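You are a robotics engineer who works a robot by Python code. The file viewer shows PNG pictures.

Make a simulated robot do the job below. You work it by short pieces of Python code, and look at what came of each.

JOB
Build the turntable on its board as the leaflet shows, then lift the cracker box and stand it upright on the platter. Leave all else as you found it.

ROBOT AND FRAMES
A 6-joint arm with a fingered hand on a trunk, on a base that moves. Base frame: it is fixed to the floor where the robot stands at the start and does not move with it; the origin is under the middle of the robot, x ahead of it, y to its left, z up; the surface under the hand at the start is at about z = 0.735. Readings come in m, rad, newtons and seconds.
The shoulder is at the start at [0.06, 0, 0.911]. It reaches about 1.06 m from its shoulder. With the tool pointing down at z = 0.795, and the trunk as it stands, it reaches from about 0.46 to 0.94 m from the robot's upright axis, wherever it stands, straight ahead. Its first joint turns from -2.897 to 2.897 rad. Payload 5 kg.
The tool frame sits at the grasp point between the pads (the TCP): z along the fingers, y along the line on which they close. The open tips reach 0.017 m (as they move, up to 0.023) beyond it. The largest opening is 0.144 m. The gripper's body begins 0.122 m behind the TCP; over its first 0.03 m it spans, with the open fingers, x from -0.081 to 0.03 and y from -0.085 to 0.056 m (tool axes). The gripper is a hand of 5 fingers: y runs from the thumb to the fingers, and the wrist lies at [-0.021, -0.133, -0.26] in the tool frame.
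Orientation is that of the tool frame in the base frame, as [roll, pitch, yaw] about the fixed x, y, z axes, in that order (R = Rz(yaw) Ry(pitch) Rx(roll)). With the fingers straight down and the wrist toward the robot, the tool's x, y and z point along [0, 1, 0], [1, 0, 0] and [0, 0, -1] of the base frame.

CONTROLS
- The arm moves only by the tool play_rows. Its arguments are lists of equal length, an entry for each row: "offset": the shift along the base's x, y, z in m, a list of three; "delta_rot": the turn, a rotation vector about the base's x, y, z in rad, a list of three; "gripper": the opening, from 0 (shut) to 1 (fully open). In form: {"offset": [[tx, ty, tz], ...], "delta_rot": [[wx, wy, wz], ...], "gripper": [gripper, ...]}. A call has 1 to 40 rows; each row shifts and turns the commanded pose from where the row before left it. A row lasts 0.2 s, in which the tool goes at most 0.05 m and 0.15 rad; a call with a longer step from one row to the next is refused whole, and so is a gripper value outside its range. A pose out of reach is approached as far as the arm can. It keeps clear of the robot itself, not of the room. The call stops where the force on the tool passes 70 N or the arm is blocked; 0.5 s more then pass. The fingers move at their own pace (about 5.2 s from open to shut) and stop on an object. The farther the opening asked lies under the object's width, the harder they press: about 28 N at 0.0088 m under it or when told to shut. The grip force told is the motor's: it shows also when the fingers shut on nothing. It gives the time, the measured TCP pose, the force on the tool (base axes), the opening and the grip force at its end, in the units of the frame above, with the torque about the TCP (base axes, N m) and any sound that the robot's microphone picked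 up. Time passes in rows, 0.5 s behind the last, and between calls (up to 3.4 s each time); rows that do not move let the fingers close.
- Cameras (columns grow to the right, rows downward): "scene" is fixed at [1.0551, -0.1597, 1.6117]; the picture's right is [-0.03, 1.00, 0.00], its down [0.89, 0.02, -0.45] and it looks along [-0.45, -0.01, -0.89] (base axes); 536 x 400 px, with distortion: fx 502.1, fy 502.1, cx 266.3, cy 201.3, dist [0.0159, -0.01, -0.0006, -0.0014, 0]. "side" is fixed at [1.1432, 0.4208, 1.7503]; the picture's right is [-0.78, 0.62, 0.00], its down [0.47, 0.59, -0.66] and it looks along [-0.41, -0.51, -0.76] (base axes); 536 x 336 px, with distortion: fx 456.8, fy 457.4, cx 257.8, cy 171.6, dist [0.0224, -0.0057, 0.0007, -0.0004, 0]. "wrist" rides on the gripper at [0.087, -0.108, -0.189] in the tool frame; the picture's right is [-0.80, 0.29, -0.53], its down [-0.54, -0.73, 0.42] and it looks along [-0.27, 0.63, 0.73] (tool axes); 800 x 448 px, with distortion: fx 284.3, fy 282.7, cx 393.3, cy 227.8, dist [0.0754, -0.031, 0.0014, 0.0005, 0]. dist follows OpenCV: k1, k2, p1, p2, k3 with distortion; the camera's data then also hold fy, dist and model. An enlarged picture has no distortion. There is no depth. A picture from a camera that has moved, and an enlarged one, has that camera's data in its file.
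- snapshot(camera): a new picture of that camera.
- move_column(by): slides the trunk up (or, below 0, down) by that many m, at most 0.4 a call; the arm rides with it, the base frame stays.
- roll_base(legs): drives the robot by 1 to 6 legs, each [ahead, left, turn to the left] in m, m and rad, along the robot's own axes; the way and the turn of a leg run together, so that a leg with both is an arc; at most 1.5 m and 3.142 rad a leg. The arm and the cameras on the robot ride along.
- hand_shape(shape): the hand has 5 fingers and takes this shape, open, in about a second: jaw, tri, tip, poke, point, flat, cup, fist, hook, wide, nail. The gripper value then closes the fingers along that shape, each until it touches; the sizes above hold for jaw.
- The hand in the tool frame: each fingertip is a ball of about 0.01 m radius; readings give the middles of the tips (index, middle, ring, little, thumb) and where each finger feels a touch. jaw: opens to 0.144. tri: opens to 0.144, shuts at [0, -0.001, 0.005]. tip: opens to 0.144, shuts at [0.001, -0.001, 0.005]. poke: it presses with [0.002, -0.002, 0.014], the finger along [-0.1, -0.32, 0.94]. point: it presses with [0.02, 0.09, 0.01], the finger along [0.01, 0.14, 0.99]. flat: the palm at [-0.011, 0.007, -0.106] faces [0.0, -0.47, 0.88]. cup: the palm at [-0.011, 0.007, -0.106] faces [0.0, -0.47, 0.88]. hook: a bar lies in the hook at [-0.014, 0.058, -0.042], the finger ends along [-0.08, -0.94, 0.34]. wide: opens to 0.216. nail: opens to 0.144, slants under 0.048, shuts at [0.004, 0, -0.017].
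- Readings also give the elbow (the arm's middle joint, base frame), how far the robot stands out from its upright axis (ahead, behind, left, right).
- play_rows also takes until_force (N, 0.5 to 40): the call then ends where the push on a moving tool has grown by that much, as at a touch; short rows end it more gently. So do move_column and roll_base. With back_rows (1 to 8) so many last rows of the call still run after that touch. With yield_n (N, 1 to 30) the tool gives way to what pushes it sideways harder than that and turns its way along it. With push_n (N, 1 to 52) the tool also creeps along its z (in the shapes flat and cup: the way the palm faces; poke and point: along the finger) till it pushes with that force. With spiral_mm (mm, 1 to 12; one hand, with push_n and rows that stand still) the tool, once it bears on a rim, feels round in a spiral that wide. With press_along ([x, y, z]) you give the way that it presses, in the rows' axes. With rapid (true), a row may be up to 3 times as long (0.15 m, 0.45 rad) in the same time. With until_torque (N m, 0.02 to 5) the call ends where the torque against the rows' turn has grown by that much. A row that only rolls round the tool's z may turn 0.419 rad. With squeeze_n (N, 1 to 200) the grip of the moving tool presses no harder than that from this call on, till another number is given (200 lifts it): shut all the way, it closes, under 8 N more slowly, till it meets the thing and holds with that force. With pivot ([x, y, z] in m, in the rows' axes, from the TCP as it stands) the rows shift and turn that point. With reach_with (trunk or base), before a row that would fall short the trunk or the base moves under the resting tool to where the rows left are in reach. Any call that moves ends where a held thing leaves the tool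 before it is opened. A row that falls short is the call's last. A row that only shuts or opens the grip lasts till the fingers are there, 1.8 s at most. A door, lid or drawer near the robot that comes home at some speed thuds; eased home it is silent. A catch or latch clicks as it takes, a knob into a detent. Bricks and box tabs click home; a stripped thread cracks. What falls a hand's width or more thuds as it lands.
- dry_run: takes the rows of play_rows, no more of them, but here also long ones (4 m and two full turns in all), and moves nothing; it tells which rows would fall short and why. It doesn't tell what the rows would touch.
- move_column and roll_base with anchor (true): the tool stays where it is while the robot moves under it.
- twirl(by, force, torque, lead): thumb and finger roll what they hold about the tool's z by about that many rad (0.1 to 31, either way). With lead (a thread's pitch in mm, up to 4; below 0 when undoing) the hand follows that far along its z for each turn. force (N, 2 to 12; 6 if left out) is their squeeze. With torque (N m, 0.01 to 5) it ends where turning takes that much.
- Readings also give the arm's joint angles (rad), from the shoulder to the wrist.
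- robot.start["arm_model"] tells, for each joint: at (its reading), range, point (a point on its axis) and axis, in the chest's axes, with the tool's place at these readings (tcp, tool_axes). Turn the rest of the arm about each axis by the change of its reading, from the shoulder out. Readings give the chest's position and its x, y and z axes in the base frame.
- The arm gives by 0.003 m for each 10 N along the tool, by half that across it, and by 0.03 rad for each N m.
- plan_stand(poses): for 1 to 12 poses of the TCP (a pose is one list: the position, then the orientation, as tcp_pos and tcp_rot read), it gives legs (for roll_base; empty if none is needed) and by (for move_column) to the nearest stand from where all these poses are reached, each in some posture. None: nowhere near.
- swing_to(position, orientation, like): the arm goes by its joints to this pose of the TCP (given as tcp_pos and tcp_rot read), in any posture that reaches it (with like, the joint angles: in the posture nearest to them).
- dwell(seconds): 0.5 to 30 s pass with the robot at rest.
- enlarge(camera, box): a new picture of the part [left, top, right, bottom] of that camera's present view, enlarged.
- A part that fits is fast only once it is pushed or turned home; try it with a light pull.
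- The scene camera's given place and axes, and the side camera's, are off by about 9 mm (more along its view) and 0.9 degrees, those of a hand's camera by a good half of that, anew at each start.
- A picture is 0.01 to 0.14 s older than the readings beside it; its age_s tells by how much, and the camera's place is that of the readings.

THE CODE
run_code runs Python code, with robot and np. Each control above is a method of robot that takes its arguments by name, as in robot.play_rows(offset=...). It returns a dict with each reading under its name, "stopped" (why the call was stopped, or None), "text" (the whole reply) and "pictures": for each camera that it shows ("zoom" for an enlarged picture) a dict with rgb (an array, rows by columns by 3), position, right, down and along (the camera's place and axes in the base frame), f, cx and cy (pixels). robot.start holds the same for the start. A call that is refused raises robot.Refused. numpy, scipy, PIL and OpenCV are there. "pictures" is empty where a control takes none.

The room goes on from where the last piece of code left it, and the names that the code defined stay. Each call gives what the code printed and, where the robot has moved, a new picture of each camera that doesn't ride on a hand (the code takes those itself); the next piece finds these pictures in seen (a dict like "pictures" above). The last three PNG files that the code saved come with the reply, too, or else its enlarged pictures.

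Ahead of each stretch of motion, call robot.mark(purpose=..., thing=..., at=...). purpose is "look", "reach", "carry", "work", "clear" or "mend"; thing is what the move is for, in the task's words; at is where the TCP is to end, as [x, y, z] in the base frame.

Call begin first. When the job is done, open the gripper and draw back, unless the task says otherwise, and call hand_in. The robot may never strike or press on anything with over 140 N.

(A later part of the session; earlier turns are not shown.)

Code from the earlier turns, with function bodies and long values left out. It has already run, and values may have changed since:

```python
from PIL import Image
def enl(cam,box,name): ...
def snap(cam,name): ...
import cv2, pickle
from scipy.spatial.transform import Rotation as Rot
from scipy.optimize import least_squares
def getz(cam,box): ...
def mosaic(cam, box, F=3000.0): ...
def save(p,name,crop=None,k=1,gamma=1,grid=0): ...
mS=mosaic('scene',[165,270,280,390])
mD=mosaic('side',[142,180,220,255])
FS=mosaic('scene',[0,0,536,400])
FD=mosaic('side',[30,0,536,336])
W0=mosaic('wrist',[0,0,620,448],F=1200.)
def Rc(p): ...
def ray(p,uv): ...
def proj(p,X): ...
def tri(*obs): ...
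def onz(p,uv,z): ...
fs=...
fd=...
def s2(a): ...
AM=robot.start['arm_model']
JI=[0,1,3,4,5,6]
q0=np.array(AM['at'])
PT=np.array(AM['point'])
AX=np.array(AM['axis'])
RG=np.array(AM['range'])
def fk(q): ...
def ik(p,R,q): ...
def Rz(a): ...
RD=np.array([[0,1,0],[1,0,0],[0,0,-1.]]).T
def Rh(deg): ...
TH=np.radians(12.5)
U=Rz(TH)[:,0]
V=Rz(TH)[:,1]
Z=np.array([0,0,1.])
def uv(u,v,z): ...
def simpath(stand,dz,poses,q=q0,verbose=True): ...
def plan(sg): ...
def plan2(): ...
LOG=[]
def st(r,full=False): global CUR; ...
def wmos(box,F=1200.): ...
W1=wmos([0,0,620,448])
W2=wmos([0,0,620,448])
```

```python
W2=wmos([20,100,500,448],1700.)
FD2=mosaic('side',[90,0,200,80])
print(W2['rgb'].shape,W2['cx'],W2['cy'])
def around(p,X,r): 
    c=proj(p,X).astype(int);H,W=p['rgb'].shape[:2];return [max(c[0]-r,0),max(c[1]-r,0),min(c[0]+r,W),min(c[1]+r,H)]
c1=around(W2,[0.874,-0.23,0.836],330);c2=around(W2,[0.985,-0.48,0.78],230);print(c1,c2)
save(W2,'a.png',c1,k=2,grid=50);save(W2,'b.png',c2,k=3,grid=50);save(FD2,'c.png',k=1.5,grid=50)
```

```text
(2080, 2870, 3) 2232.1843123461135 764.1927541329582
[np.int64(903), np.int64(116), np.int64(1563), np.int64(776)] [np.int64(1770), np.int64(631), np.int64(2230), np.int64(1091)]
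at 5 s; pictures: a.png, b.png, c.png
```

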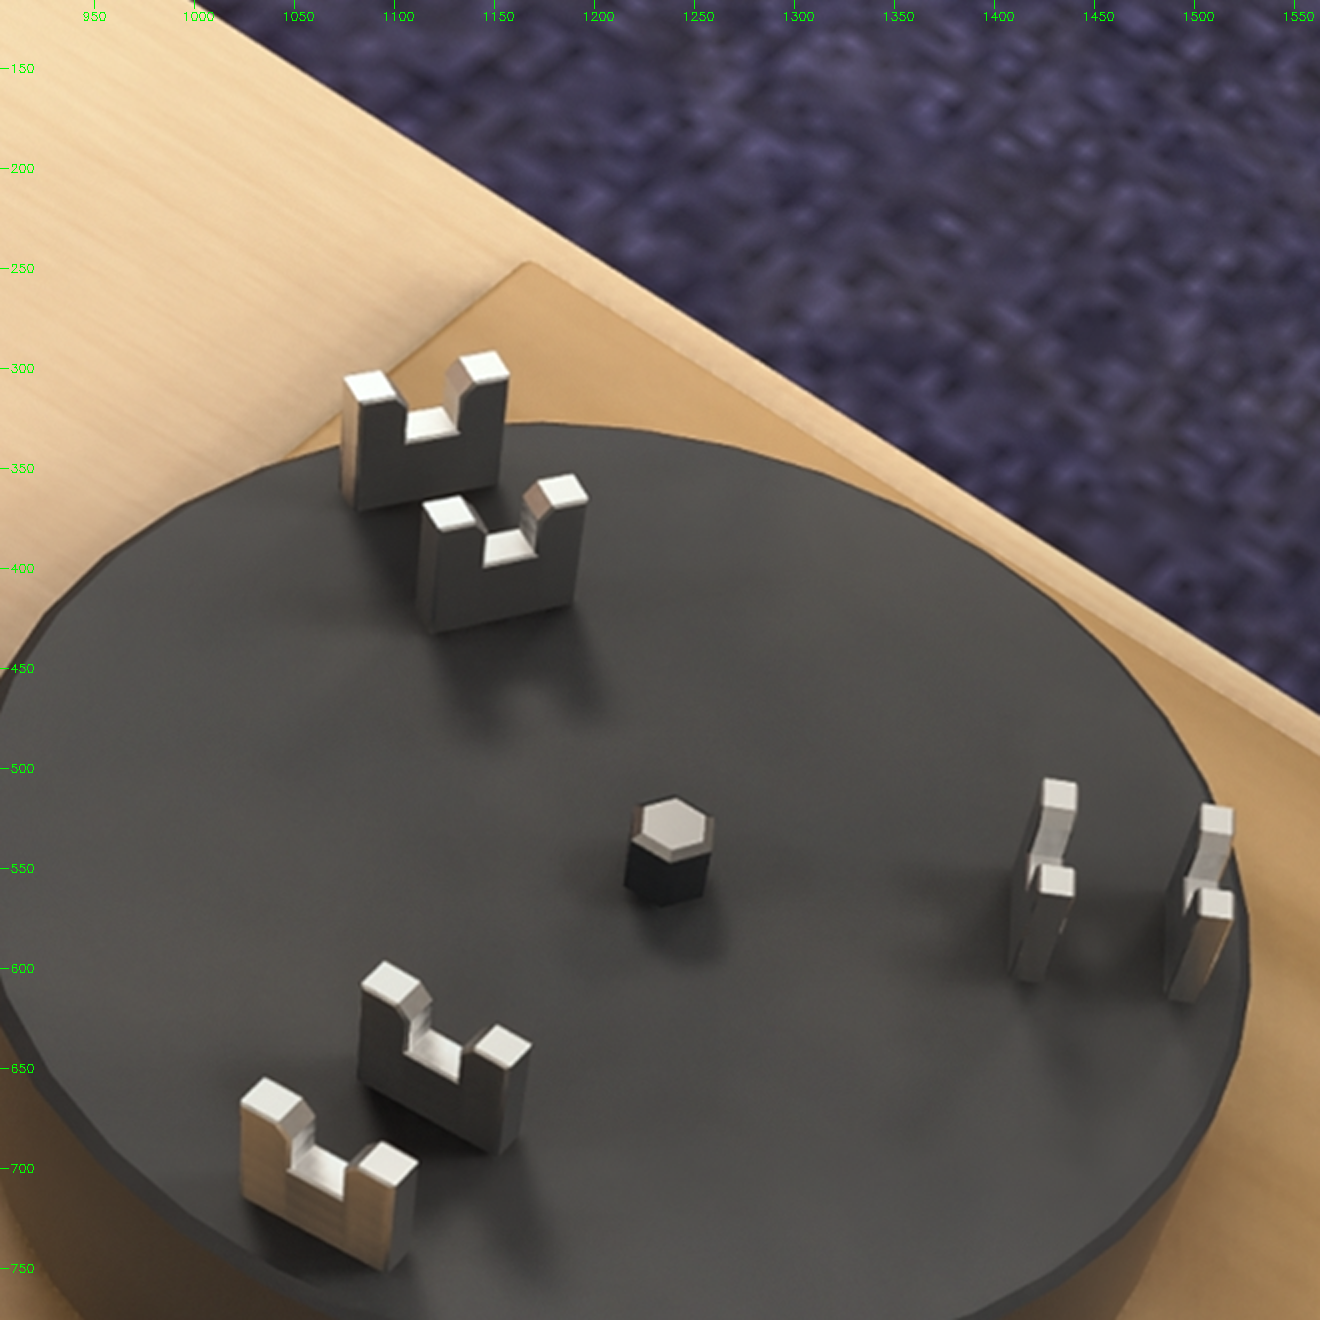

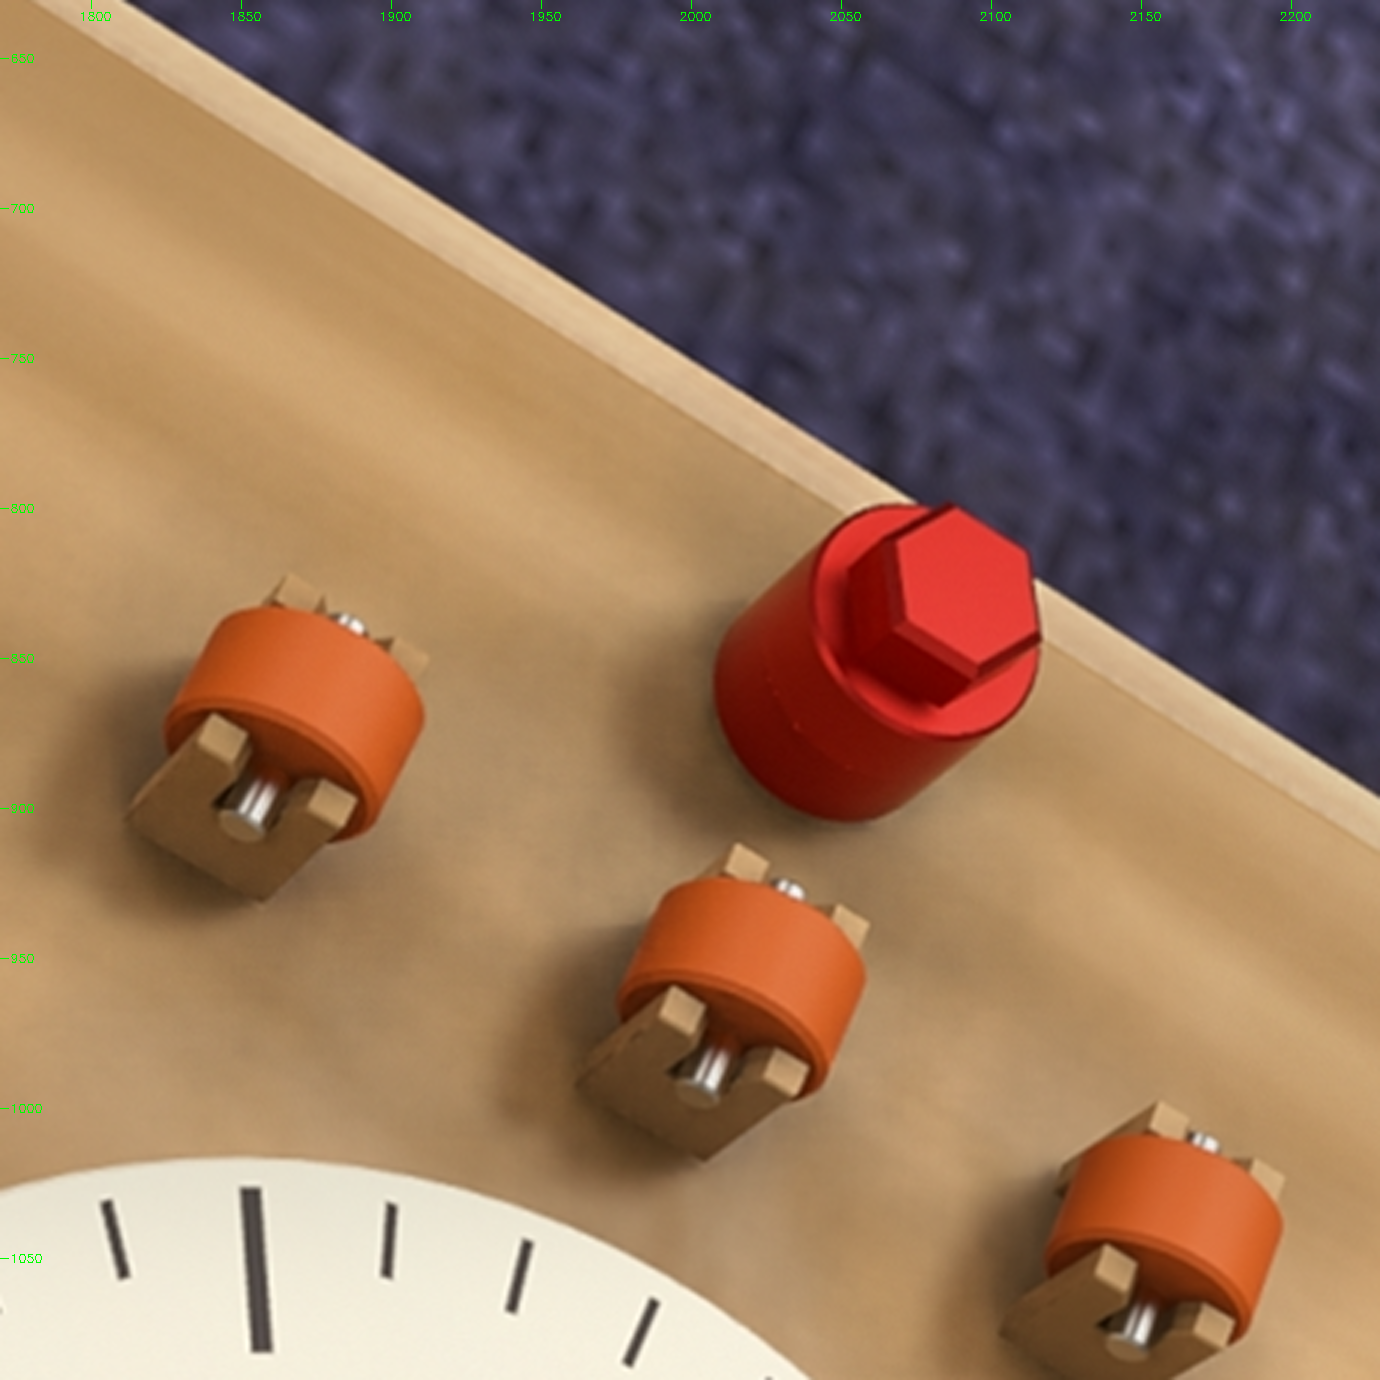

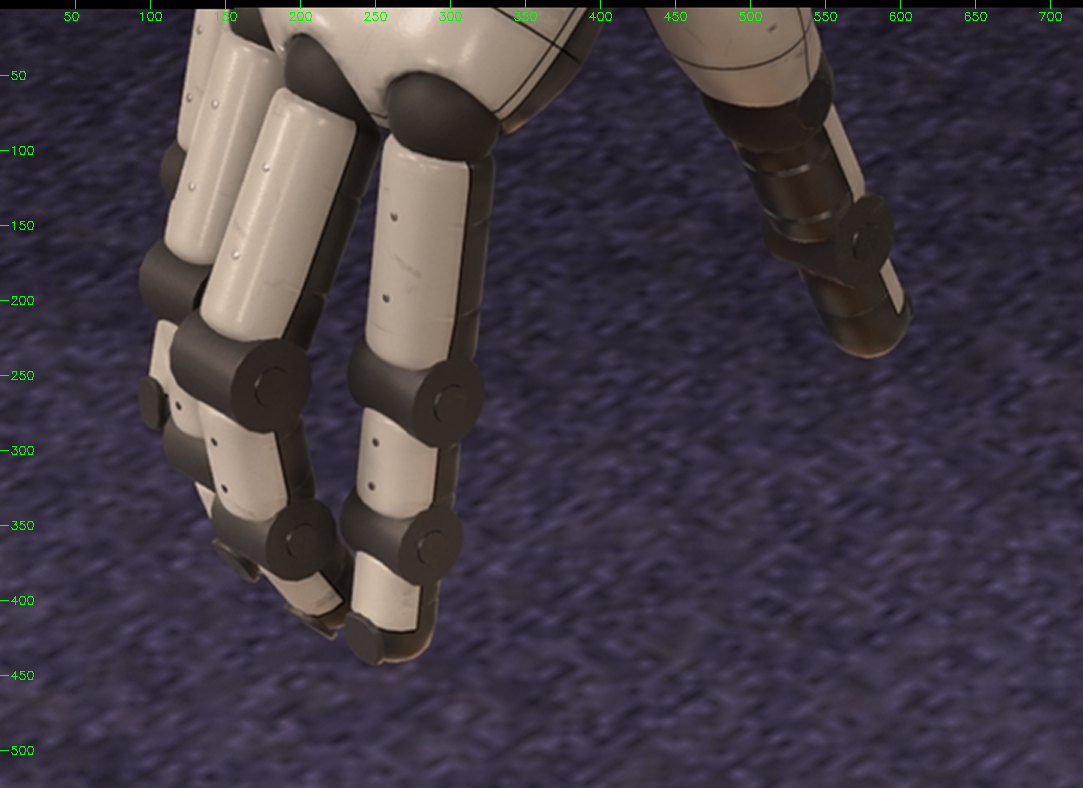

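```python
def Rt(rpy): return Rot.from_euler('xyz',rpy).as_matrix()
# nominal wrist mount from the readings
ms=[(Rt(q['tcp_rot']).T@(np.array(q['position'])-q['tcp_pos']),Rt(q['tcp_rot']).T@Rc(q)) for q in (W0,W1,W2)]
print([m[0] for m in ms]);print([Rot.from_matrix(m[1]).as_rotvec() for m in ms])
MT=np.mean([m[0] for m in ms],0);MR=Rot.from_matrix([m[1] for m in ms]).mean().as_matrix()
for q,n in ((FS,'S'),(mS,'S'),(FD,'D'),(mD,'D'),(FD2,'D'),(W0,'W0'),(W1,'W1'),(W2,'W2')): q['view']=n
POSE={}
def regpose(q,n):
    R=Rc(q)@MR.T;POSE[n]=(np.array(q['position'])-R@MT,R);q['view']=n
    P['d'+n]=np.zeros(6);PRI['d'+n]=np.r_[[.0005]*3,[.0015]*3]
P={'S':np.zeros(6),'D':np.zeros(6),'M':np.zeros(6)}
PRI={'S':np.r_[[.006]*3,[.01]*3],'D':np.r_[[.006]*3,[.01]*3],'M':np.r_[[.003]*3,[.006]*3]}
for q in (W0,W1,W2): regpose(q,q['view'])
NOM={'S':(np.array(FS['position']),Rc(FS)),'D':(np.array(FD['position']),Rc(FD))}
def rv(v): return cv2.Rodrigues(np.asarray(v,float))[0]
def toolpose(n,P):
    p,R=POSE[n];d=P['d'+n];return p+d[:3],rv(d[3:])@R
def campose(n,P):
    if n in NOM: return NOM[n][0]+P[n][:3],rv(P[n][3:])@NOM[n][1]
    p,R=toolpose(n,P);return p+R@(MT+P['M'][:3]),R@rv(P['M'][3:])@MR
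def cal(q):
    p,R=campose(q['view'],P);o=dict(q);o.update(position=p,right=R[:,0],down=R[:,1],along=R[:,2]);return o
P['base']=np.array([0.874,-0.2315,0.848,TH]);P['fork']=np.array([0.0585,0.0108,0.0073,-0.012])
P['cr']=np.array([0.975,-0.482,0.785,TH,0.061]);P['pl']=np.array([0.8345,-0.5151,0.801,np.radians(42.3)]);P['pld']=np.array([0.0835,0.088])
P['hub']=np.array([1.025,-0.48,0.795,0.]);P['hubr']=np.array([0.012])
def point(k,P):
    if k[0]=='f':
        b=P['base'];f=P['fork']
        if k[1]=='sh': return np.array([b[0],b[1],b[2]+f[3]])
        a=b[3]+{'A':np.pi,'B':np.pi/3,'C':-np.pi/3}[k[1][0]]
        r=f[0]+(f[1] if k[1][1]=='o' else -f[1]);s={'A1':1,'A2':-1,'B1':1,'B2':-1,'C1':-1,'C2':1}[k[1][0]+k[1][2]]*f[2]
        return np.array([b[0]+r*np.cos(a)-s*np.sin(a),b[1]+r*np.sin(a)+s*np.cos(a),b[2]])
    if k[0]=='c':
        c=P['cr'];f=P['fork'];a=c[3];r=f[1]*(1 if k[2][0]=='f' else -1);s=(2-k[1])*c[4]+f[2]*(1 if k[2][1]=='+' else -1)
        return np.array([c[0]+r*np.cos(a)-s*np.sin(a),c[1]+r*np.sin(a)+s*np.cos(a),c[2]])
    if k[0]=='t':
        c=P['pl'];a=c[3]+k[1]*np.pi/18;r=P['pld'][0 if k[1]%6==0 else 1];return np.array([c[0]+r*np.cos(a),c[1]+r*np.sin(a),c[2]])
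    if k[0]=='h':
        c=P['hub'];a=c[3]+k[1]*np.pi/3;r=P['hubr'][0];return np.array([c[0]+r*np.cos(a),c[1]+r*np.sin(a),c[2]])
    if k[0]=='p': return P['p'+k[1]]
    if k[0]=='tool':
        p,R=toolpose(k[1],P);return p+R@(P['p'+k[2]] if isinstance(k[2],str) else np.array(k[2]))
OBS={}
def px(a,o=(0,0),k=1): return (np.array(a,float)+.5)/k-.5+np.array(o[:2],float)
def add(q,key,uvp,s=0.6): OBS[(q['view'],key)]=((uvp[0]-q['cx'])/q['f'],(uvp[1]-q['cy'])/q['f'],s/q['f'])
for k in fs: add(mS,('f',k),px(fs[k],k=1.5));add(mD,('f',k),px(fd[k],k=2))
for k,a in dict(Bo1=(368,386),Bo2=(484,367),Bi1=(449,512),Bi2=(562,490),Ai2=(391,983),Ai1=(505,1045),Ao2=(271,1098),Ao1=(388,1163),Ci2=(1060,794),Ci1=(1057,881),Co2=(1217,820),Co1=(1216,904),sh=(673,824)).items(): add(W2,('f',k),px(a,c1,2))
for k,a in {(1,'n+'):(223,739),(1,'n-'):(331,804),(2,'n+'):(682,1010),(2,'n-'):(784,1072),(2,'f+'):(745,866),(2,'f-'):(844,928),(3,'n+'):(1115,1268),(3,'n-'):(1211,1327),(3,'f+'):(1167,1122),(3,'f-'):(1261,1182)}.items(): add(W2,('c',)+k,px(a,c2,3))
for k,a in {(1,'f-'):(998,875),(1,'f+'):(1091,946),(1,'n+'):(1259,815),(2,'f-'):(616,573),(2,'f+'):(703,641),(2,'n-'):(782,451),(2,'n+'):(870,518),(3,'f-'):(246,288),(3,'f+'):(331,354),(3,'n+'):(498,234)}.items(): add(FD,('c',)+k,px(a,(280,1030),4))
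for k,a in {(1,'n-'):(1221,137),(1,'n+'):(1346,112),(1,'f-'):(1228,325),(1,'f+'):(1355,299),(2,'n-'):(686,247),(2,'n+'):(812,220),(3,'n-'):(143,357),(3,'n+'):(269,331)}.items(): add(FS,('c',)+k,px(a,(0,2200),2.2))
def addhex(q,pts,z):
    X=np.array([onz(cal(q),a,z) for a in pts]);c=X.mean(0);an=np.arctan2(*(X-c)[:,1::-1].T)
    y=np.angle(np.exp(6j*an).sum())/6;print('hex',c,np.degrees(y))
    return an,y
h1=[px(a,c2,3) for a in [(955,508),(1023,551),(1033,626),(977,670),(905,622),(897,544)]]
h2=[px(a,(280,1030),4) for a in [(218,711),(330,681),(392,729),(349,812),(235,840),(172,791)]]
for q,h in((W2,h1),(FD,h2)):
    an,y=addhex(q,h,0.795)
    if q is W2:P['hub'][3]=y
    for a,u_ in zip(an,h): add(q,('h',int(round((a-P['hub'][3])/(np.pi/3)))%6),u_,0.9)
def rect(q,c,ex,ey,half,res):
    n=int(half/res);g=np.arange(-n,n+1)*res;X=np.asarray(c)+g[None,:,None]*np.asarray(ex)+g[:,None,None]*np.asarray(ey)
    m=proj(q,X).astype(np.float32);return cv2.remap(q['rgb'],m[...,0],m[...,1],cv2.INTER_CUBIC),n
def ticks(q,c,show=None):
    qq=cal(q);res=0.0002;im,n=rect(qq,c[:3],[1,0,0],[0,1,0],0.115,res);g=im.astype(np.float32).mean(2)
    bg=cv2.morphologyEx(g,cv2.MORPH_CLOSE,np.ones((25,25),np.uint8));d=(bg-g)/np.maximum(bg,1)
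    N,lab,stt,cen=cv2.connectedComponentsWithStats((d>0.3).astype(np.uint8));out=[]
    for i in range(1,N):
        if not 100<stt[i,4]<1500: continue
        m=cv2.dilate((lab==i).astype(np.uint8),np.ones((3,3)))>0
        if bg[m].mean()<130: continue
        yy,xx=np.nonzero(m);ww=np.minimum(d[m],0.5);x=(xx*ww).sum()/ww.sum();y=(yy*ww).sum()/ww.sum()
        ev,evec=np.linalg.eigh(np.cov(np.array([xx,yy]),aweights=ww));L=np.sqrt(12*ev[1])*res
        v=np.array([x-n,y-n])*res
        if 0.068<np.linalg.norm(v)<0.103 and abs(evec[:,1]@v)/np.linalg.norm(v)>0.97 and (0.0072<L<0.0092 or 0.015<L<0.0185): out.append((c[:3]+np.r_[v,0],L))
    return [(proj(qq,X),X,L) for X,L in out]
def addticks(q):
    T=ticks(q,P['pl']);X=np.array([t[1] for t in T]);rr=np.array([P['pld'][0 if t[2]>0.012 else 1] for t in T])
    c=least_squares(lambda c:np.linalg.norm(X[:,:2]-c,axis=1)-rr,P['pl'][:2],loss='soft_l1',f_scale=0.001).x;m=0
    for (u_,x,L),r_ in zip(T,rr):
        a=(np.arctan2(x[1]-c[1],x[0]-c[0])-P['pl'][3])/(np.pi/18);i=int(round(a))
        if abs(a-i)<0.25 and (i%6==0)==(L>0.012) and abs(np.linalg.norm(x[:2]-c)-r_)<0.003: add(q,('t',i%36),u_,0.6);m+=1
    print(q['view'],'ticks',m,len(T),c)
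for q in (FS,FD,W2): addticks(q)
def match(qa,qb,X,nrm,half=0.008,srch=0.012,res=0.0002):
    ex=np.cross(nrm,[0,1,0.01]);ex/=np.linalg.norm(ex);ey=np.cross(nrm,ex)
    A,n=rect(cal(qa),X,ex,ey,half,res);B,m=rect(cal(qb),X,ex,ey,half+srch,res)
    f=lambda I:cv2.GaussianBlur(I.astype(np.float32),(0,0),1.5)
    s=cv2.matchTemplate(f(B),f(A),cv2.TM_CCOEFF_NORMED);_,mx,_,(x,y)=cv2.minMaxLoc(s)
    if 0<x<s.shape[1]-1 and 0<y<s.shape[0]-1:
        dx=(s[y,x-1]-s[y,x+1])/(2*(s[y,x-1]-2*mx+s[y,x+1]));dy=(s[y-1,x]-s[y+1,x])/(2*(s[y-1,x]-2*mx+s[y+1,x]))
    else: return None,0
    return proj(cal(qb),X+ex*(x+dx-(m-n))*res+ey*(y+dy-(m-n))*res),mx
ln=np.cross(np.array([0.5911,-0.0606,0.7504])-[0.6769,-0.4594,0.7488],np.array([0.5319,-0.4935,1.0001])-[0.6769,-0.4594,0.7488]);ln/=np.linalg.norm(ln)
def onpl(q,u_,p0,n):
    o,d=ray(q,u_);return o+d*((np.array(p0)-o)@n)/(d@n)
zt=tri((FS,s2((1522,678))),(FD,s2((1155,1057))))[0][2]
FP={'tape':(onz(FS,s2((1510,714)),zt),Z),'logo':(onz(FS,s2((1123,700)),0.947),Z),'boxW':(onz(FS,s2((1060,520)),0.945),Z)}
for n_,a in dict(l1=(755,428),l2=(920,400),l3=(305,508),l4=(462,493),l5=(421,556),l6=(632,499),l7=(846,504),l8=(240,250),l9=(410,291),l10=(668,545),l11=(546,625)).items(): FP[n_]=(onpl(FS,s2(a),[0.6769,-0.4594,0.7488],ln),ln)
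for n_,(X,nr) in FP.items():
    got=[]
    for q in (FD,W0,W1,W2):
        u_,s=match(FS,q,X,nr,half=0.012,srch=0.02,res=0.0003)
        if s>0.85: add(q,('p',n_),u_,0.8);got.append((q['view'],round(s,2)))
    if got: add(FS,('p',n_),proj(FS,X),0.8);P['p'+n_]=X.copy()
    print(n_,got)
```

```text
[array([ 0.0875, -0.1073, -0.1885]), array([ 0.0863, -0.1076, -0.1881]), array([ 0.0874, -0.1084, -0.1883])]
[array([-0.6102,  0.8002,  2.4795]), array([-0.614 ,  0.7994,  2.4819]), array([-0.6124,  0.7994,  2.4843])]
hex [ 1.0144 -0.4965  0.795 ] -16.521375760568127
hex [ 1.0264 -0.4811  0.795 ] -18.108463552053546
S ticks 31 31 [ 0.8354 -0.516 ]
D ticks 36 36 [ 0.8328 -0.5157]
Traceback (most recent call last):
  File "code13", line 85, in <module>
    for q in (FS,FD,W2): addticks(q)
                         ~~~~~~~~^^^
  File "code13", line 80, in addticks
    c=least_squares(lambda c:np.linalg.norm(X[:,:2]-c,axis=1)-rr,P['pl'][:2],loss='soft_l1',f_scale=0.001).x;m=0
      ~~~~~~~~~~~~~^^^^^^^^^^^^^^^^^^^^^^^^^^^^^^^^^^^^^^^^^^^^^^^^^^^^^^^^^^^^^^^^^^^^^^^^^^^^^^^^^^^^^^^
  File "code13", line 80, in <lambda>
    c=least_squares(lambda c:np.linalg.norm(X[:,:2]-c,axis=1)-rr,P['pl'][:2],loss='soft_l1',f_scale=0.001).x;m=0
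                                            ~^^^^^^
IndexError: too many indices for array: array is 1-dimensional, but 2 were indexed
at 5 s; pictures: none, as the robot has not moved
```

```python
def solve(free=None,verbose=True):
    keys=list(P) if free is None else free
    sz=[len(P[k]) for k in keys];x0=np.concatenate([P[k] for k in keys])
    ob=list(OBS.items());vs=sorted({k[0] for k,_ in ob});ks=list({k[1] for k,_ in ob});ki={k:i for i,k in enumerate(ks)}
    vi=np.array([vs.index(k[0]) for k,_ in ob]);pi=np.array([ki[k[1]] for k,_ in ob]);O=np.array([o for _,o in ob])
    def un(x):
        Q=dict(P);i=0
        for k,s in zip(keys,sz): Q[k]=x[i:i+s];i+=s
        return Q
    def res(x):
        Q=un(x);C=[campose(v,Q) for v in vs];X=np.array([point(k,Q) for k in ks])
        c=np.einsum('ni,nij->nj',X[pi]-np.array([a for a,b in C])[vi],np.array([b for a,b in C])[vi])
        e=(c[:,:2]/c[:,2:]-O[:,:2])/O[:,2:]
        return np.r_[e.ravel(),np.concatenate([Q[k]/PRI[k] for k in PRI])]
    s=least_squares(res,x0,loss='soft_l1',f_scale=2.5,x_scale=0.001,max_nfev=60)
    P.update({k:v.copy() for k,v in un(s.x).items()})
    e=s.fun[:2*len(ob)].reshape(-1,2);sd=np.sqrt(np.diag(np.linalg.pinv(s.jac.T@s.jac)));SD=un(sd)
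    if verbose:
        print('rms',{v:round(float(np.sqrt((e[vi==i]**2).mean())),2) for i,v in enumerate(vs)})
        print('out',[(ob[i][0],e[i].round(1)) for i in np.nonzero(np.abs(e).max(1)>3.5)[0]])
        for k in keys:
            if verbose is True or k in verbose: print(k,P[k].round(4),'+-',SD[k].round(4))
solve()
for q,n in ((FS,'W0'),(FD,'W0'),(FD2,'W2'),(W0,'W0')):
    p,R=toolpose(n,P);print(q['view'],proj(cal(q),np.array(robot.start['fingertips'])@R.T+p).round(0).tolist())
```

```text
rms {'D': 0.45, 'S': 0.52, 'W2': 0.67}
out []
S [-0.003  -0.0088  0.0097 -0.002   0.0018 -0.0046] +- [0.0032 0.003  0.003  0.0011 0.0011 0.004 ]
D [-0.0054  0.0027  0.0022 -0.0025  0.0037  0.0054] +- [0.0043 0.005  0.0035 0.0009 0.0009 0.004 ]
M [ 0.0008  0.0023  0.0027 -0.0035  0.0075  0.0036] +- [0.0028 0.0029 0.0028 0.0027 0.0019 0.004 ]
dW0 [ 0. -0.  0. -0. -0.  0.] +- [0.0005 0.0005 0.0005 0.0015 0.0015 0.0015]
dW1 [-0. -0. -0. -0.  0. -0.] +- [0.0005 0.0005 0.0005 0.0015 0.0015 0.0015]
dW2 [ 0.0001  0.     -0.0001  0.0004 -0.0001 -0.0003] +- [0.0005 0.0005 0.0005 0.0015 0.0015 0.0015]
base [ 0.8646 -0.2429  0.8384  0.2159] +- [0.0028 0.0027 0.0047 0.004 ]
fork [ 0.0595  0.011   0.0075 -0.0122] +- [0.0004 0.0001 0.0001 0.0003]
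cr [ 0.9677 -0.5046  0.7727  0.2164  0.0644] +- [0.0031 0.0032 0.0051 0.0041 0.0004]
pl [ 0.8225 -0.5363  0.7873  0.7397] +- [0.003  0.0033 0.005  0.004 ]
pld [0.0859 0.0908] +- [0.0005 0.0006]
hub [ 1.0209 -0.4929  0.7878 -0.3   ] +- [0.0032 0.0033 0.005  0.0118]
hubr [0.011] +- [0.0001]
S [[1771.0, 648.0], [1668.0, 654.0], [1571.0, 639.0], [1479.0, 559.0], [1731.0, 149.0]]
D [[1713.0, 820.0], [1664.0, 787.0], [1620.0, 739.0], [1590.0, 649.0], [2029.0, 618.0]]
D [[245.0, 414.0], [199.0, 392.0], [151.0, 353.0], [103.0, 266.0], [563.0, 207.0]]
W0 [[1723.0, 912.0], [1803.0, 970.0], [1896.0, 1007.0], [2041.0, 1022.0], [1502.0, 1730.0]]
at 5 s; pictures: none, as the robot has not moved
```

```python
for q in (W0,W1,W2): print(q['position'],q['right'],q['along'])
addticks(W2)
def match(qa,qb,X,nrm,half=0.008,srch=0.012,res=0.0002):
    ex=np.cross(nrm,[0,1,0.01]);ex/=np.linalg.norm(ex);ey=np.cross(nrm,ex)
    A,n=rect(cal(qa),X,ex,ey,half,res);B,m=rect(cal(qb),X,ex,ey,half+srch,res)
    f=lambda I:cv2.GaussianBlur(I.astype(np.float32),(0,0),1.5)
    s=cv2.matchTemplate(f(B),f(A),cv2.TM_CCOEFF_NORMED);_,mx,_,(x,y)=cv2.minMaxLoc(s)
    if 0<x<s.shape[1]-1 and 0<y<s.shape[0]-1:
        dx=(s[y,x-1]-s[y,x+1])/(2*(s[y,x-1]-2*mx+s[y,x+1]));dy=(s[y-1,x]-s[y+1,x])/(2*(s[y-1,x]-2*mx+s[y+1,x]))
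    else: return None,0
    return proj(cal(qb),X+ex*(x+dx-(m-n))*res+ey*(y+dy-(m-n))*res),mx
cS,cD=cal(FS),cal(FD)
LF=[tri((cS,s2(a)),(cD,s2(b)))[0] for a,b in[((184,231),(643,168)),((334,678),(552,473)),((965,572),(911,697))]];print(LF)
ln=np.cross(LF[2]-LF[1],LF[0]-LF[1]);ln/=np.linalg.norm(ln)
def onpl(q,u_,p0,n):
    o,d=ray(q,u_);return o+d*((np.array(p0)-o)@n)/(d@n)
zt=tri((cS,s2((1522,678))),(cD,s2((1155,1057))))[0][2];zb=tri((cS,s2((1123,700))),(cD,s2((786,708))))[0][2]
FP={'tape':(onz(cS,s2((1510,714)),zt),Z),'logo':(onz(cS,s2((1123,700)),zb),Z),'boxW':(onz(cS,s2((1060,520)),zb),Z)}
for n_,a in dict(l1=(755,428),l2=(920,400),l3=(305,508),l4=(462,493),l5=(421,556),l6=(632,499),l7=(846,504),l8=(240,250),l9=(410,291),l10=(668,545),l11=(546,625)).items(): FP[n_]=(onpl(cS,s2(a),LF[1],ln),ln)
for n_,(X,nr) in FP.items():
    got=[]
    for q in (FD,W0,W1,W2):
        u_,s=match(FS,q,X,nr,half=0.012,srch=0.012,res=0.0003)
        if s>0.85: add(q,('p',n_),u_,0.8);got.append((q['view'],round(s,2)))
    if got: add(FS,('p',n_),proj(cS,X),0.8);P['p'+n_]=X.copy()
    print(n_,got)
solve()
def overlay(q,pts,name,r=0.01,crop=None,k=2):
    c=cal(q);pts=np.array(pts);u_=proj(c,pts)
    if crop is None: crop=[max(int(u_[:,0].min()-100),0),max(int(u_[:,1].min()-100),0),int(u_[:,0].max()+100),int(u_[:,1].max()+100)]
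    im=(255*(q['rgb'][crop[1]:crop[3],crop[0]:crop[2]]/255.)**0.7).astype('uint8');im=cv2.resize(im,None,fx=k,fy=k,interpolation=cv2.INTER_CUBIC)
    for X in pts:
        d=X-c['position'];d/=np.linalg.norm(d);e1=np.cross(d,[1,0,0.1]);e1/=np.linalg.norm(e1);e2=np.cross(d,e1)
        for a in np.linspace(0,2*np.pi,40):
            p_=(proj(c,X+r*(e1*np.cos(a)+e2*np.sin(a)))-crop[:2]+.5)*k-.5;cv2.circle(im,tuple(np.round(p_).astype(int)),1,(0,255,0),-1)
    Image.fromarray(im).save(name);print(name,crop)
for (q,n),nm in zip(((FS,'W0'),(FD2,'W2'),(W0,'W0')),'abc'):
    p,R=toolpose(n,P);overlay(q,np.array(robot.start['fingertips'])@R.T+p,nm+'.png',k=1.3)
```

```text
[ 0.4114 -0.0574  1.2267] [ 0.2851 -0.7964  0.5334] [ 0.6258 -0.2668 -0.7328]
[ 0.4109 -0.0586  1.3059] [ 0.2848 -0.796   0.5341] [ 0.6241 -0.2689 -0.7336]
[ 0.622  -0.433   1.3068] [ 0.4431 -0.7203  0.5335] [ 0.6665 -0.1331 -0.7334]
W2 ticks 30 30 [ 0.8222 -0.5363]
[array([ 0.5199, -0.5063,  1.0001]), array([ 0.6642, -0.4747,  0.7407]), array([ 0.5799, -0.0675,  0.7473])]
tape [('D', 0.98), ('W0', 0.98), ('W1', 0.98)]
logo [('D', 0.95), ('W0', 0.91), ('W1', 0.91)]
boxW [('D', 0.89), ('W1', 0.85)]
l1 [('D', 0.99)]
l2 [('D', 0.99)]
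l3 [('D', 0.99)]
l4 [('D', 0.97), ('W2', 0.98)]
l5 [('D', 0.98), ('W2', 0.98)]
l6 [('D', 1.0)]
l7 []
l8 [('D', 1.0), ('W0', 0.92), ('W1', 0.96)]
l9 [('D', 0.99), ('W0', 0.96), ('W1', 0.97)]
l10 [('D', 0.99), ('W0', 0.95)]
l11 [('D', 0.94), ('W2', 0.95)]
rms {'D': 0.43, 'S': 0.48, 'W0': 0.21, 'W1': 0.16, 'W2': 0.56}
out []
S [ 0.001  -0.0075  0.0113 -0.002   0.0025 -0.0062] +- [0.0023 0.0024 0.003  0.0008 0.0008 0.0022]
D [-0.      0.0094  0.0056 -0.0021  0.0038  0.0037] +- [0.0023 0.0023 0.0031 0.0007 0.0007 0.0022]
M [-0.0001  0.0017  0.0041 -0.0026  0.0081  0.0059] +- [0.0027 0.0028 0.003  0.0016 0.0012 0.0023]
dW0 [-0.0003 -0.0009 -0.0004 -0.0011  0.0009 -0.002 ] +- [0.0004 0.0005 0.0004 0.0011 0.0014 0.0011]
dW1 [ 0.0004  0.0005  0.0001  0.0013 -0.0011  0.0003] +- [0.0004 0.0005 0.0004 0.0011 0.0014 0.0011]
dW2 [-0.0001  0.0003  0.0002  0.0002  0.      0.0011] +- [0.0005 0.0005 0.0004 0.0011 0.0013 0.0011]
base [ 0.866  -0.2421  0.8325  0.2145] +- [0.0024 0.0024 0.0033 0.0022]
fork [ 0.0601  0.0111  0.0076 -0.0123] +- [0.0001 0.     0.     0.0003]
cr [ 0.9697 -0.5064  0.7661  0.215   0.065 ] +- [0.0026 0.0027 0.0034 0.0023 0.0002]
pl [ 0.823  -0.5384  0.7806  0.7381] +- [0.0027 0.0028 0.0034 0.0022]
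pld [0.0867 0.0917] +- [0.0002 0.0002]
hub [ 1.0234 -0.4947  0.7813 -0.3014] +- [0.0026 0.0026 0.0034 0.0113]
hubr [0.0111] +- [0.0001]
ptape [0.6904 0.2632 0.7705] +- [0.0025 0.0025 0.0034]
plogo [ 0.7592 -0.012   0.9402] +- [0.0024 0.0024 0.0032]
pboxW [ 0.6568 -0.037   0.9404] +- [0.0025 0.0025 0.0032]
pl1 [ 0.5396 -0.2033  0.8467] +- [0.0028 0.0027 0.0034]
pl2 [ 0.5171 -0.1011  0.8469] +- [0.0028 0.0027 0.0033]
pl3 [ 0.6002 -0.4729  0.8441] +- [0.0029 0.0029 0.0034]
pl4 [ 0.5841 -0.3812  0.8376] +- [0.0028 0.0028 0.0033]
pl5 [ 0.6102 -0.4104  0.8042] +- [0.0028 0.0028 0.0033]
pl6 [ 0.5742 -0.28    0.8171] +- [0.0028 0.0027 0.0034]
pl8 [ 0.5197 -0.481   0.9834] +- [0.003  0.003  0.0032]
pl9 [ 0.5202 -0.3956  0.9508] +- [0.0029 0.0029 0.0032]
pl10 [ 0.5887 -0.2591  0.7846] +- [0.0027 0.0027 0.0034]
pl11 [ 0.6286 -0.3393  0.7469] +- [0.0027 0.0027 0.0034]
a.png [1366, 45, 1857, 746]
b.png [5, 101, 661, 506]
c.png [1403, 803, 2142, 1820]
at 5 s; pictures: a.png, b.png, c.png
```

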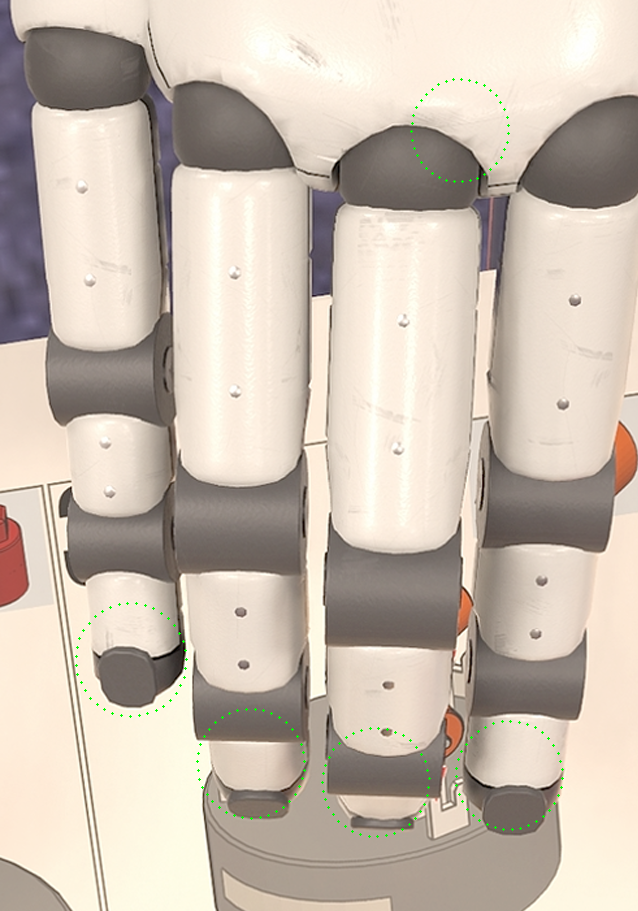

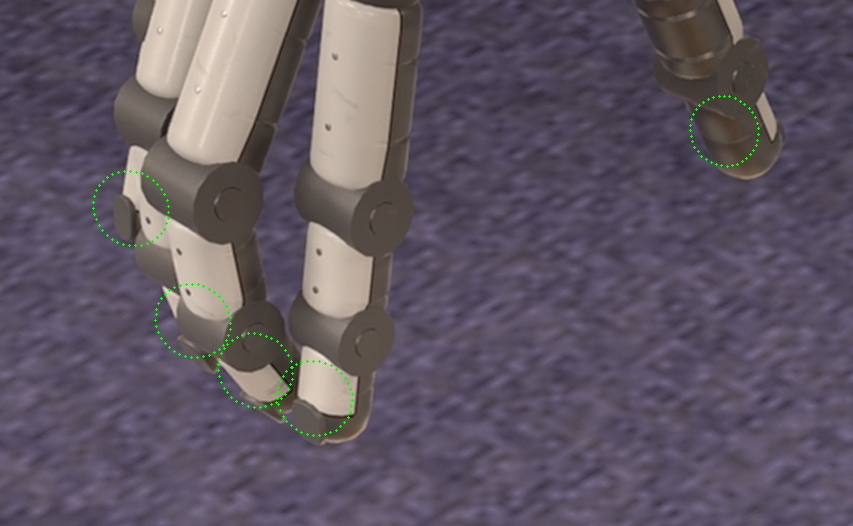

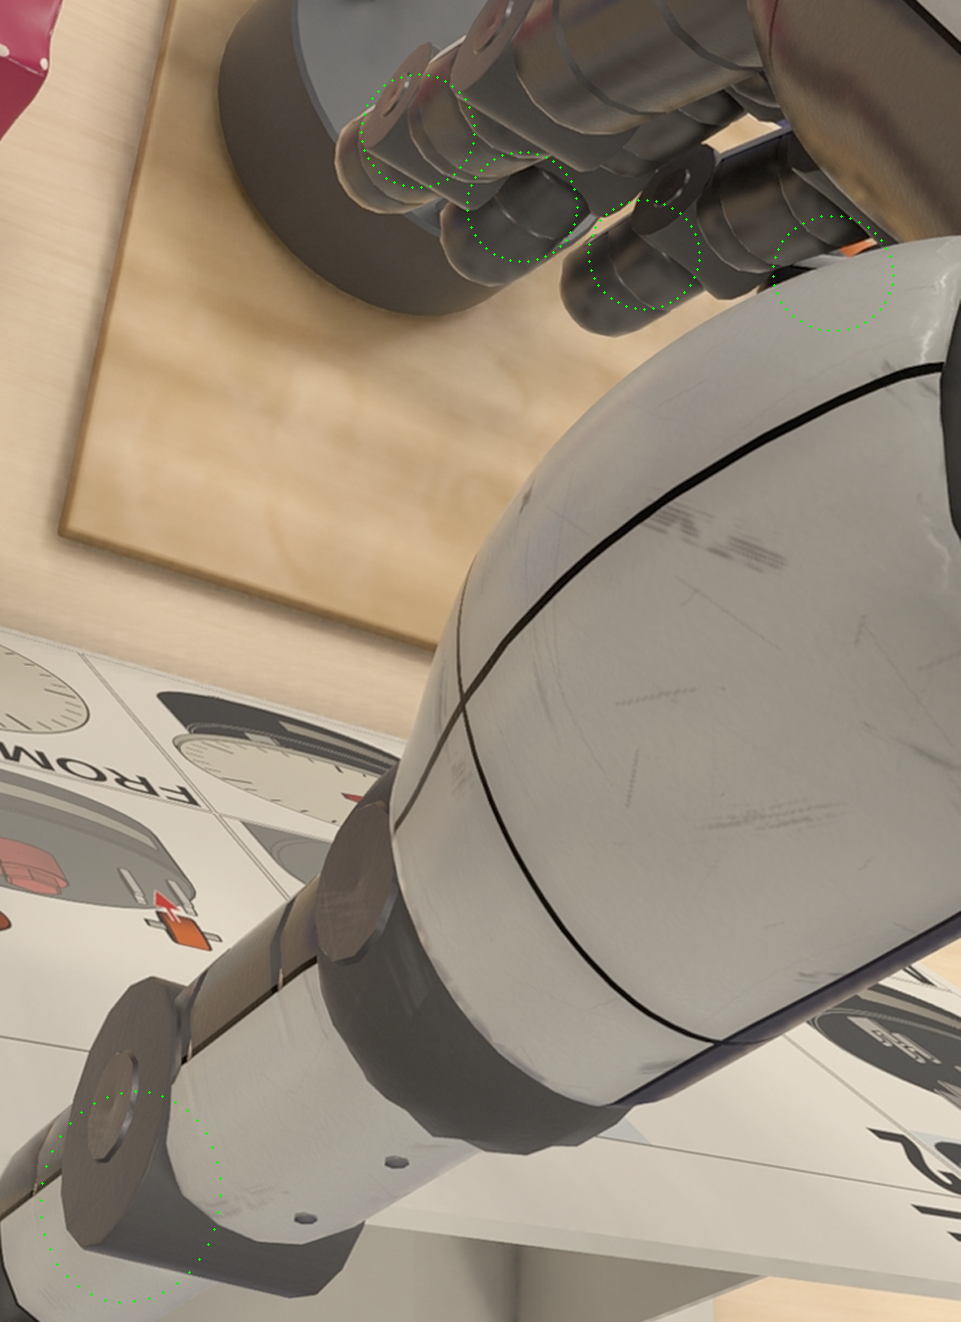

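```python
FT=[tuple(f) for f in robot.start['fingertips']]
for i,a in ((0,(385,164)),(1,(490,235)),(2,(612,287))): add(W0,('tool','W0',FT[i]),px(a,(1403,803),1.3),4)
for i,a in ((0,(336,410)),(4,(748,146))): add(FD2,('tool','W2',FT[i]),px(a,(5,101),1.3),2.5)
for i,a in ((0,(515,784)),(2,(256,773)),(3,(138,661))): add(FS,('tool','W0',FT[i]),px(a,(1366,45),1.3),3)
solve(verbose=['S','D','M','base','fork','cr','pl','hub','dW0','dW1','dW2'])
for (q,n),nm,cr in zip(((FD,'W0'),(FD2,'W2'),(W0,'W0')),'abc',(None,None,[1330,800,2000,1880])):
    p,R=toolpose(n,P);overlay(q,np.array(robot.start['fingertips'])@R.T+p,nm+'.png',r=0.009,k=1.3 if cr else 2,crop=cr)
```

```text
rms {'D': 0.45, 'S': 0.51, 'W0': 0.26, 'W1': 0.13, 'W2': 0.56}
out []
S [ 0.004  -0.0074  0.0166 -0.0022  0.0024 -0.0035] +- [0.001  0.001  0.0011 0.0008 0.0008 0.0018]
D [ 0.0013  0.008   0.0103 -0.0022  0.0039  0.0064] +- [0.0017 0.0016 0.0014 0.0007 0.0007 0.0018]
M [-0.0019  0.0064 -0.0021 -0.0027  0.0078  0.0031] +- [0.0006 0.0007 0.0006 0.0016 0.0012 0.002 ]
dW0 [-0.0003 -0.0011 -0.0003 -0.0012  0.0013 -0.0021] +- [0.0004 0.0005 0.0004 0.0011 0.0014 0.0011]
dW1 [ 0.0004  0.0004  0.      0.0012 -0.001   0.0003] +- [0.0004 0.0004 0.0003 0.0011 0.0014 0.0011]
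dW2 [-0.0001  0.0005  0.0001  0.0005 -0.0001  0.001 ] +- [0.0005 0.0005 0.0004 0.0011 0.0013 0.0011]
base [ 0.8698 -0.2425  0.8399  0.2172] +- [0.0006 0.0006 0.0008 0.0018]
fork [ 0.0599  0.0111  0.0076 -0.0123] +- [0.0001 0.     0.     0.0003]
cr [ 0.974  -0.5059  0.7738  0.2177  0.0649] +- [0.0008 0.0008 0.001  0.0019 0.0001]
pl [ 0.8277 -0.5382  0.7882  0.7408] +- [0.0007 0.0008 0.0009 0.0018]
hub [ 1.0275 -0.494   0.7889 -0.2986] +- [0.0009 0.0009 0.001  0.0113]
a.png [1495, 520, 2129, 919]
b.png [22, 112, 676, 518]
c.png [1330, 800, 2000, 1880]
at 5 s; pictures: a.png, b.png, c.png
```

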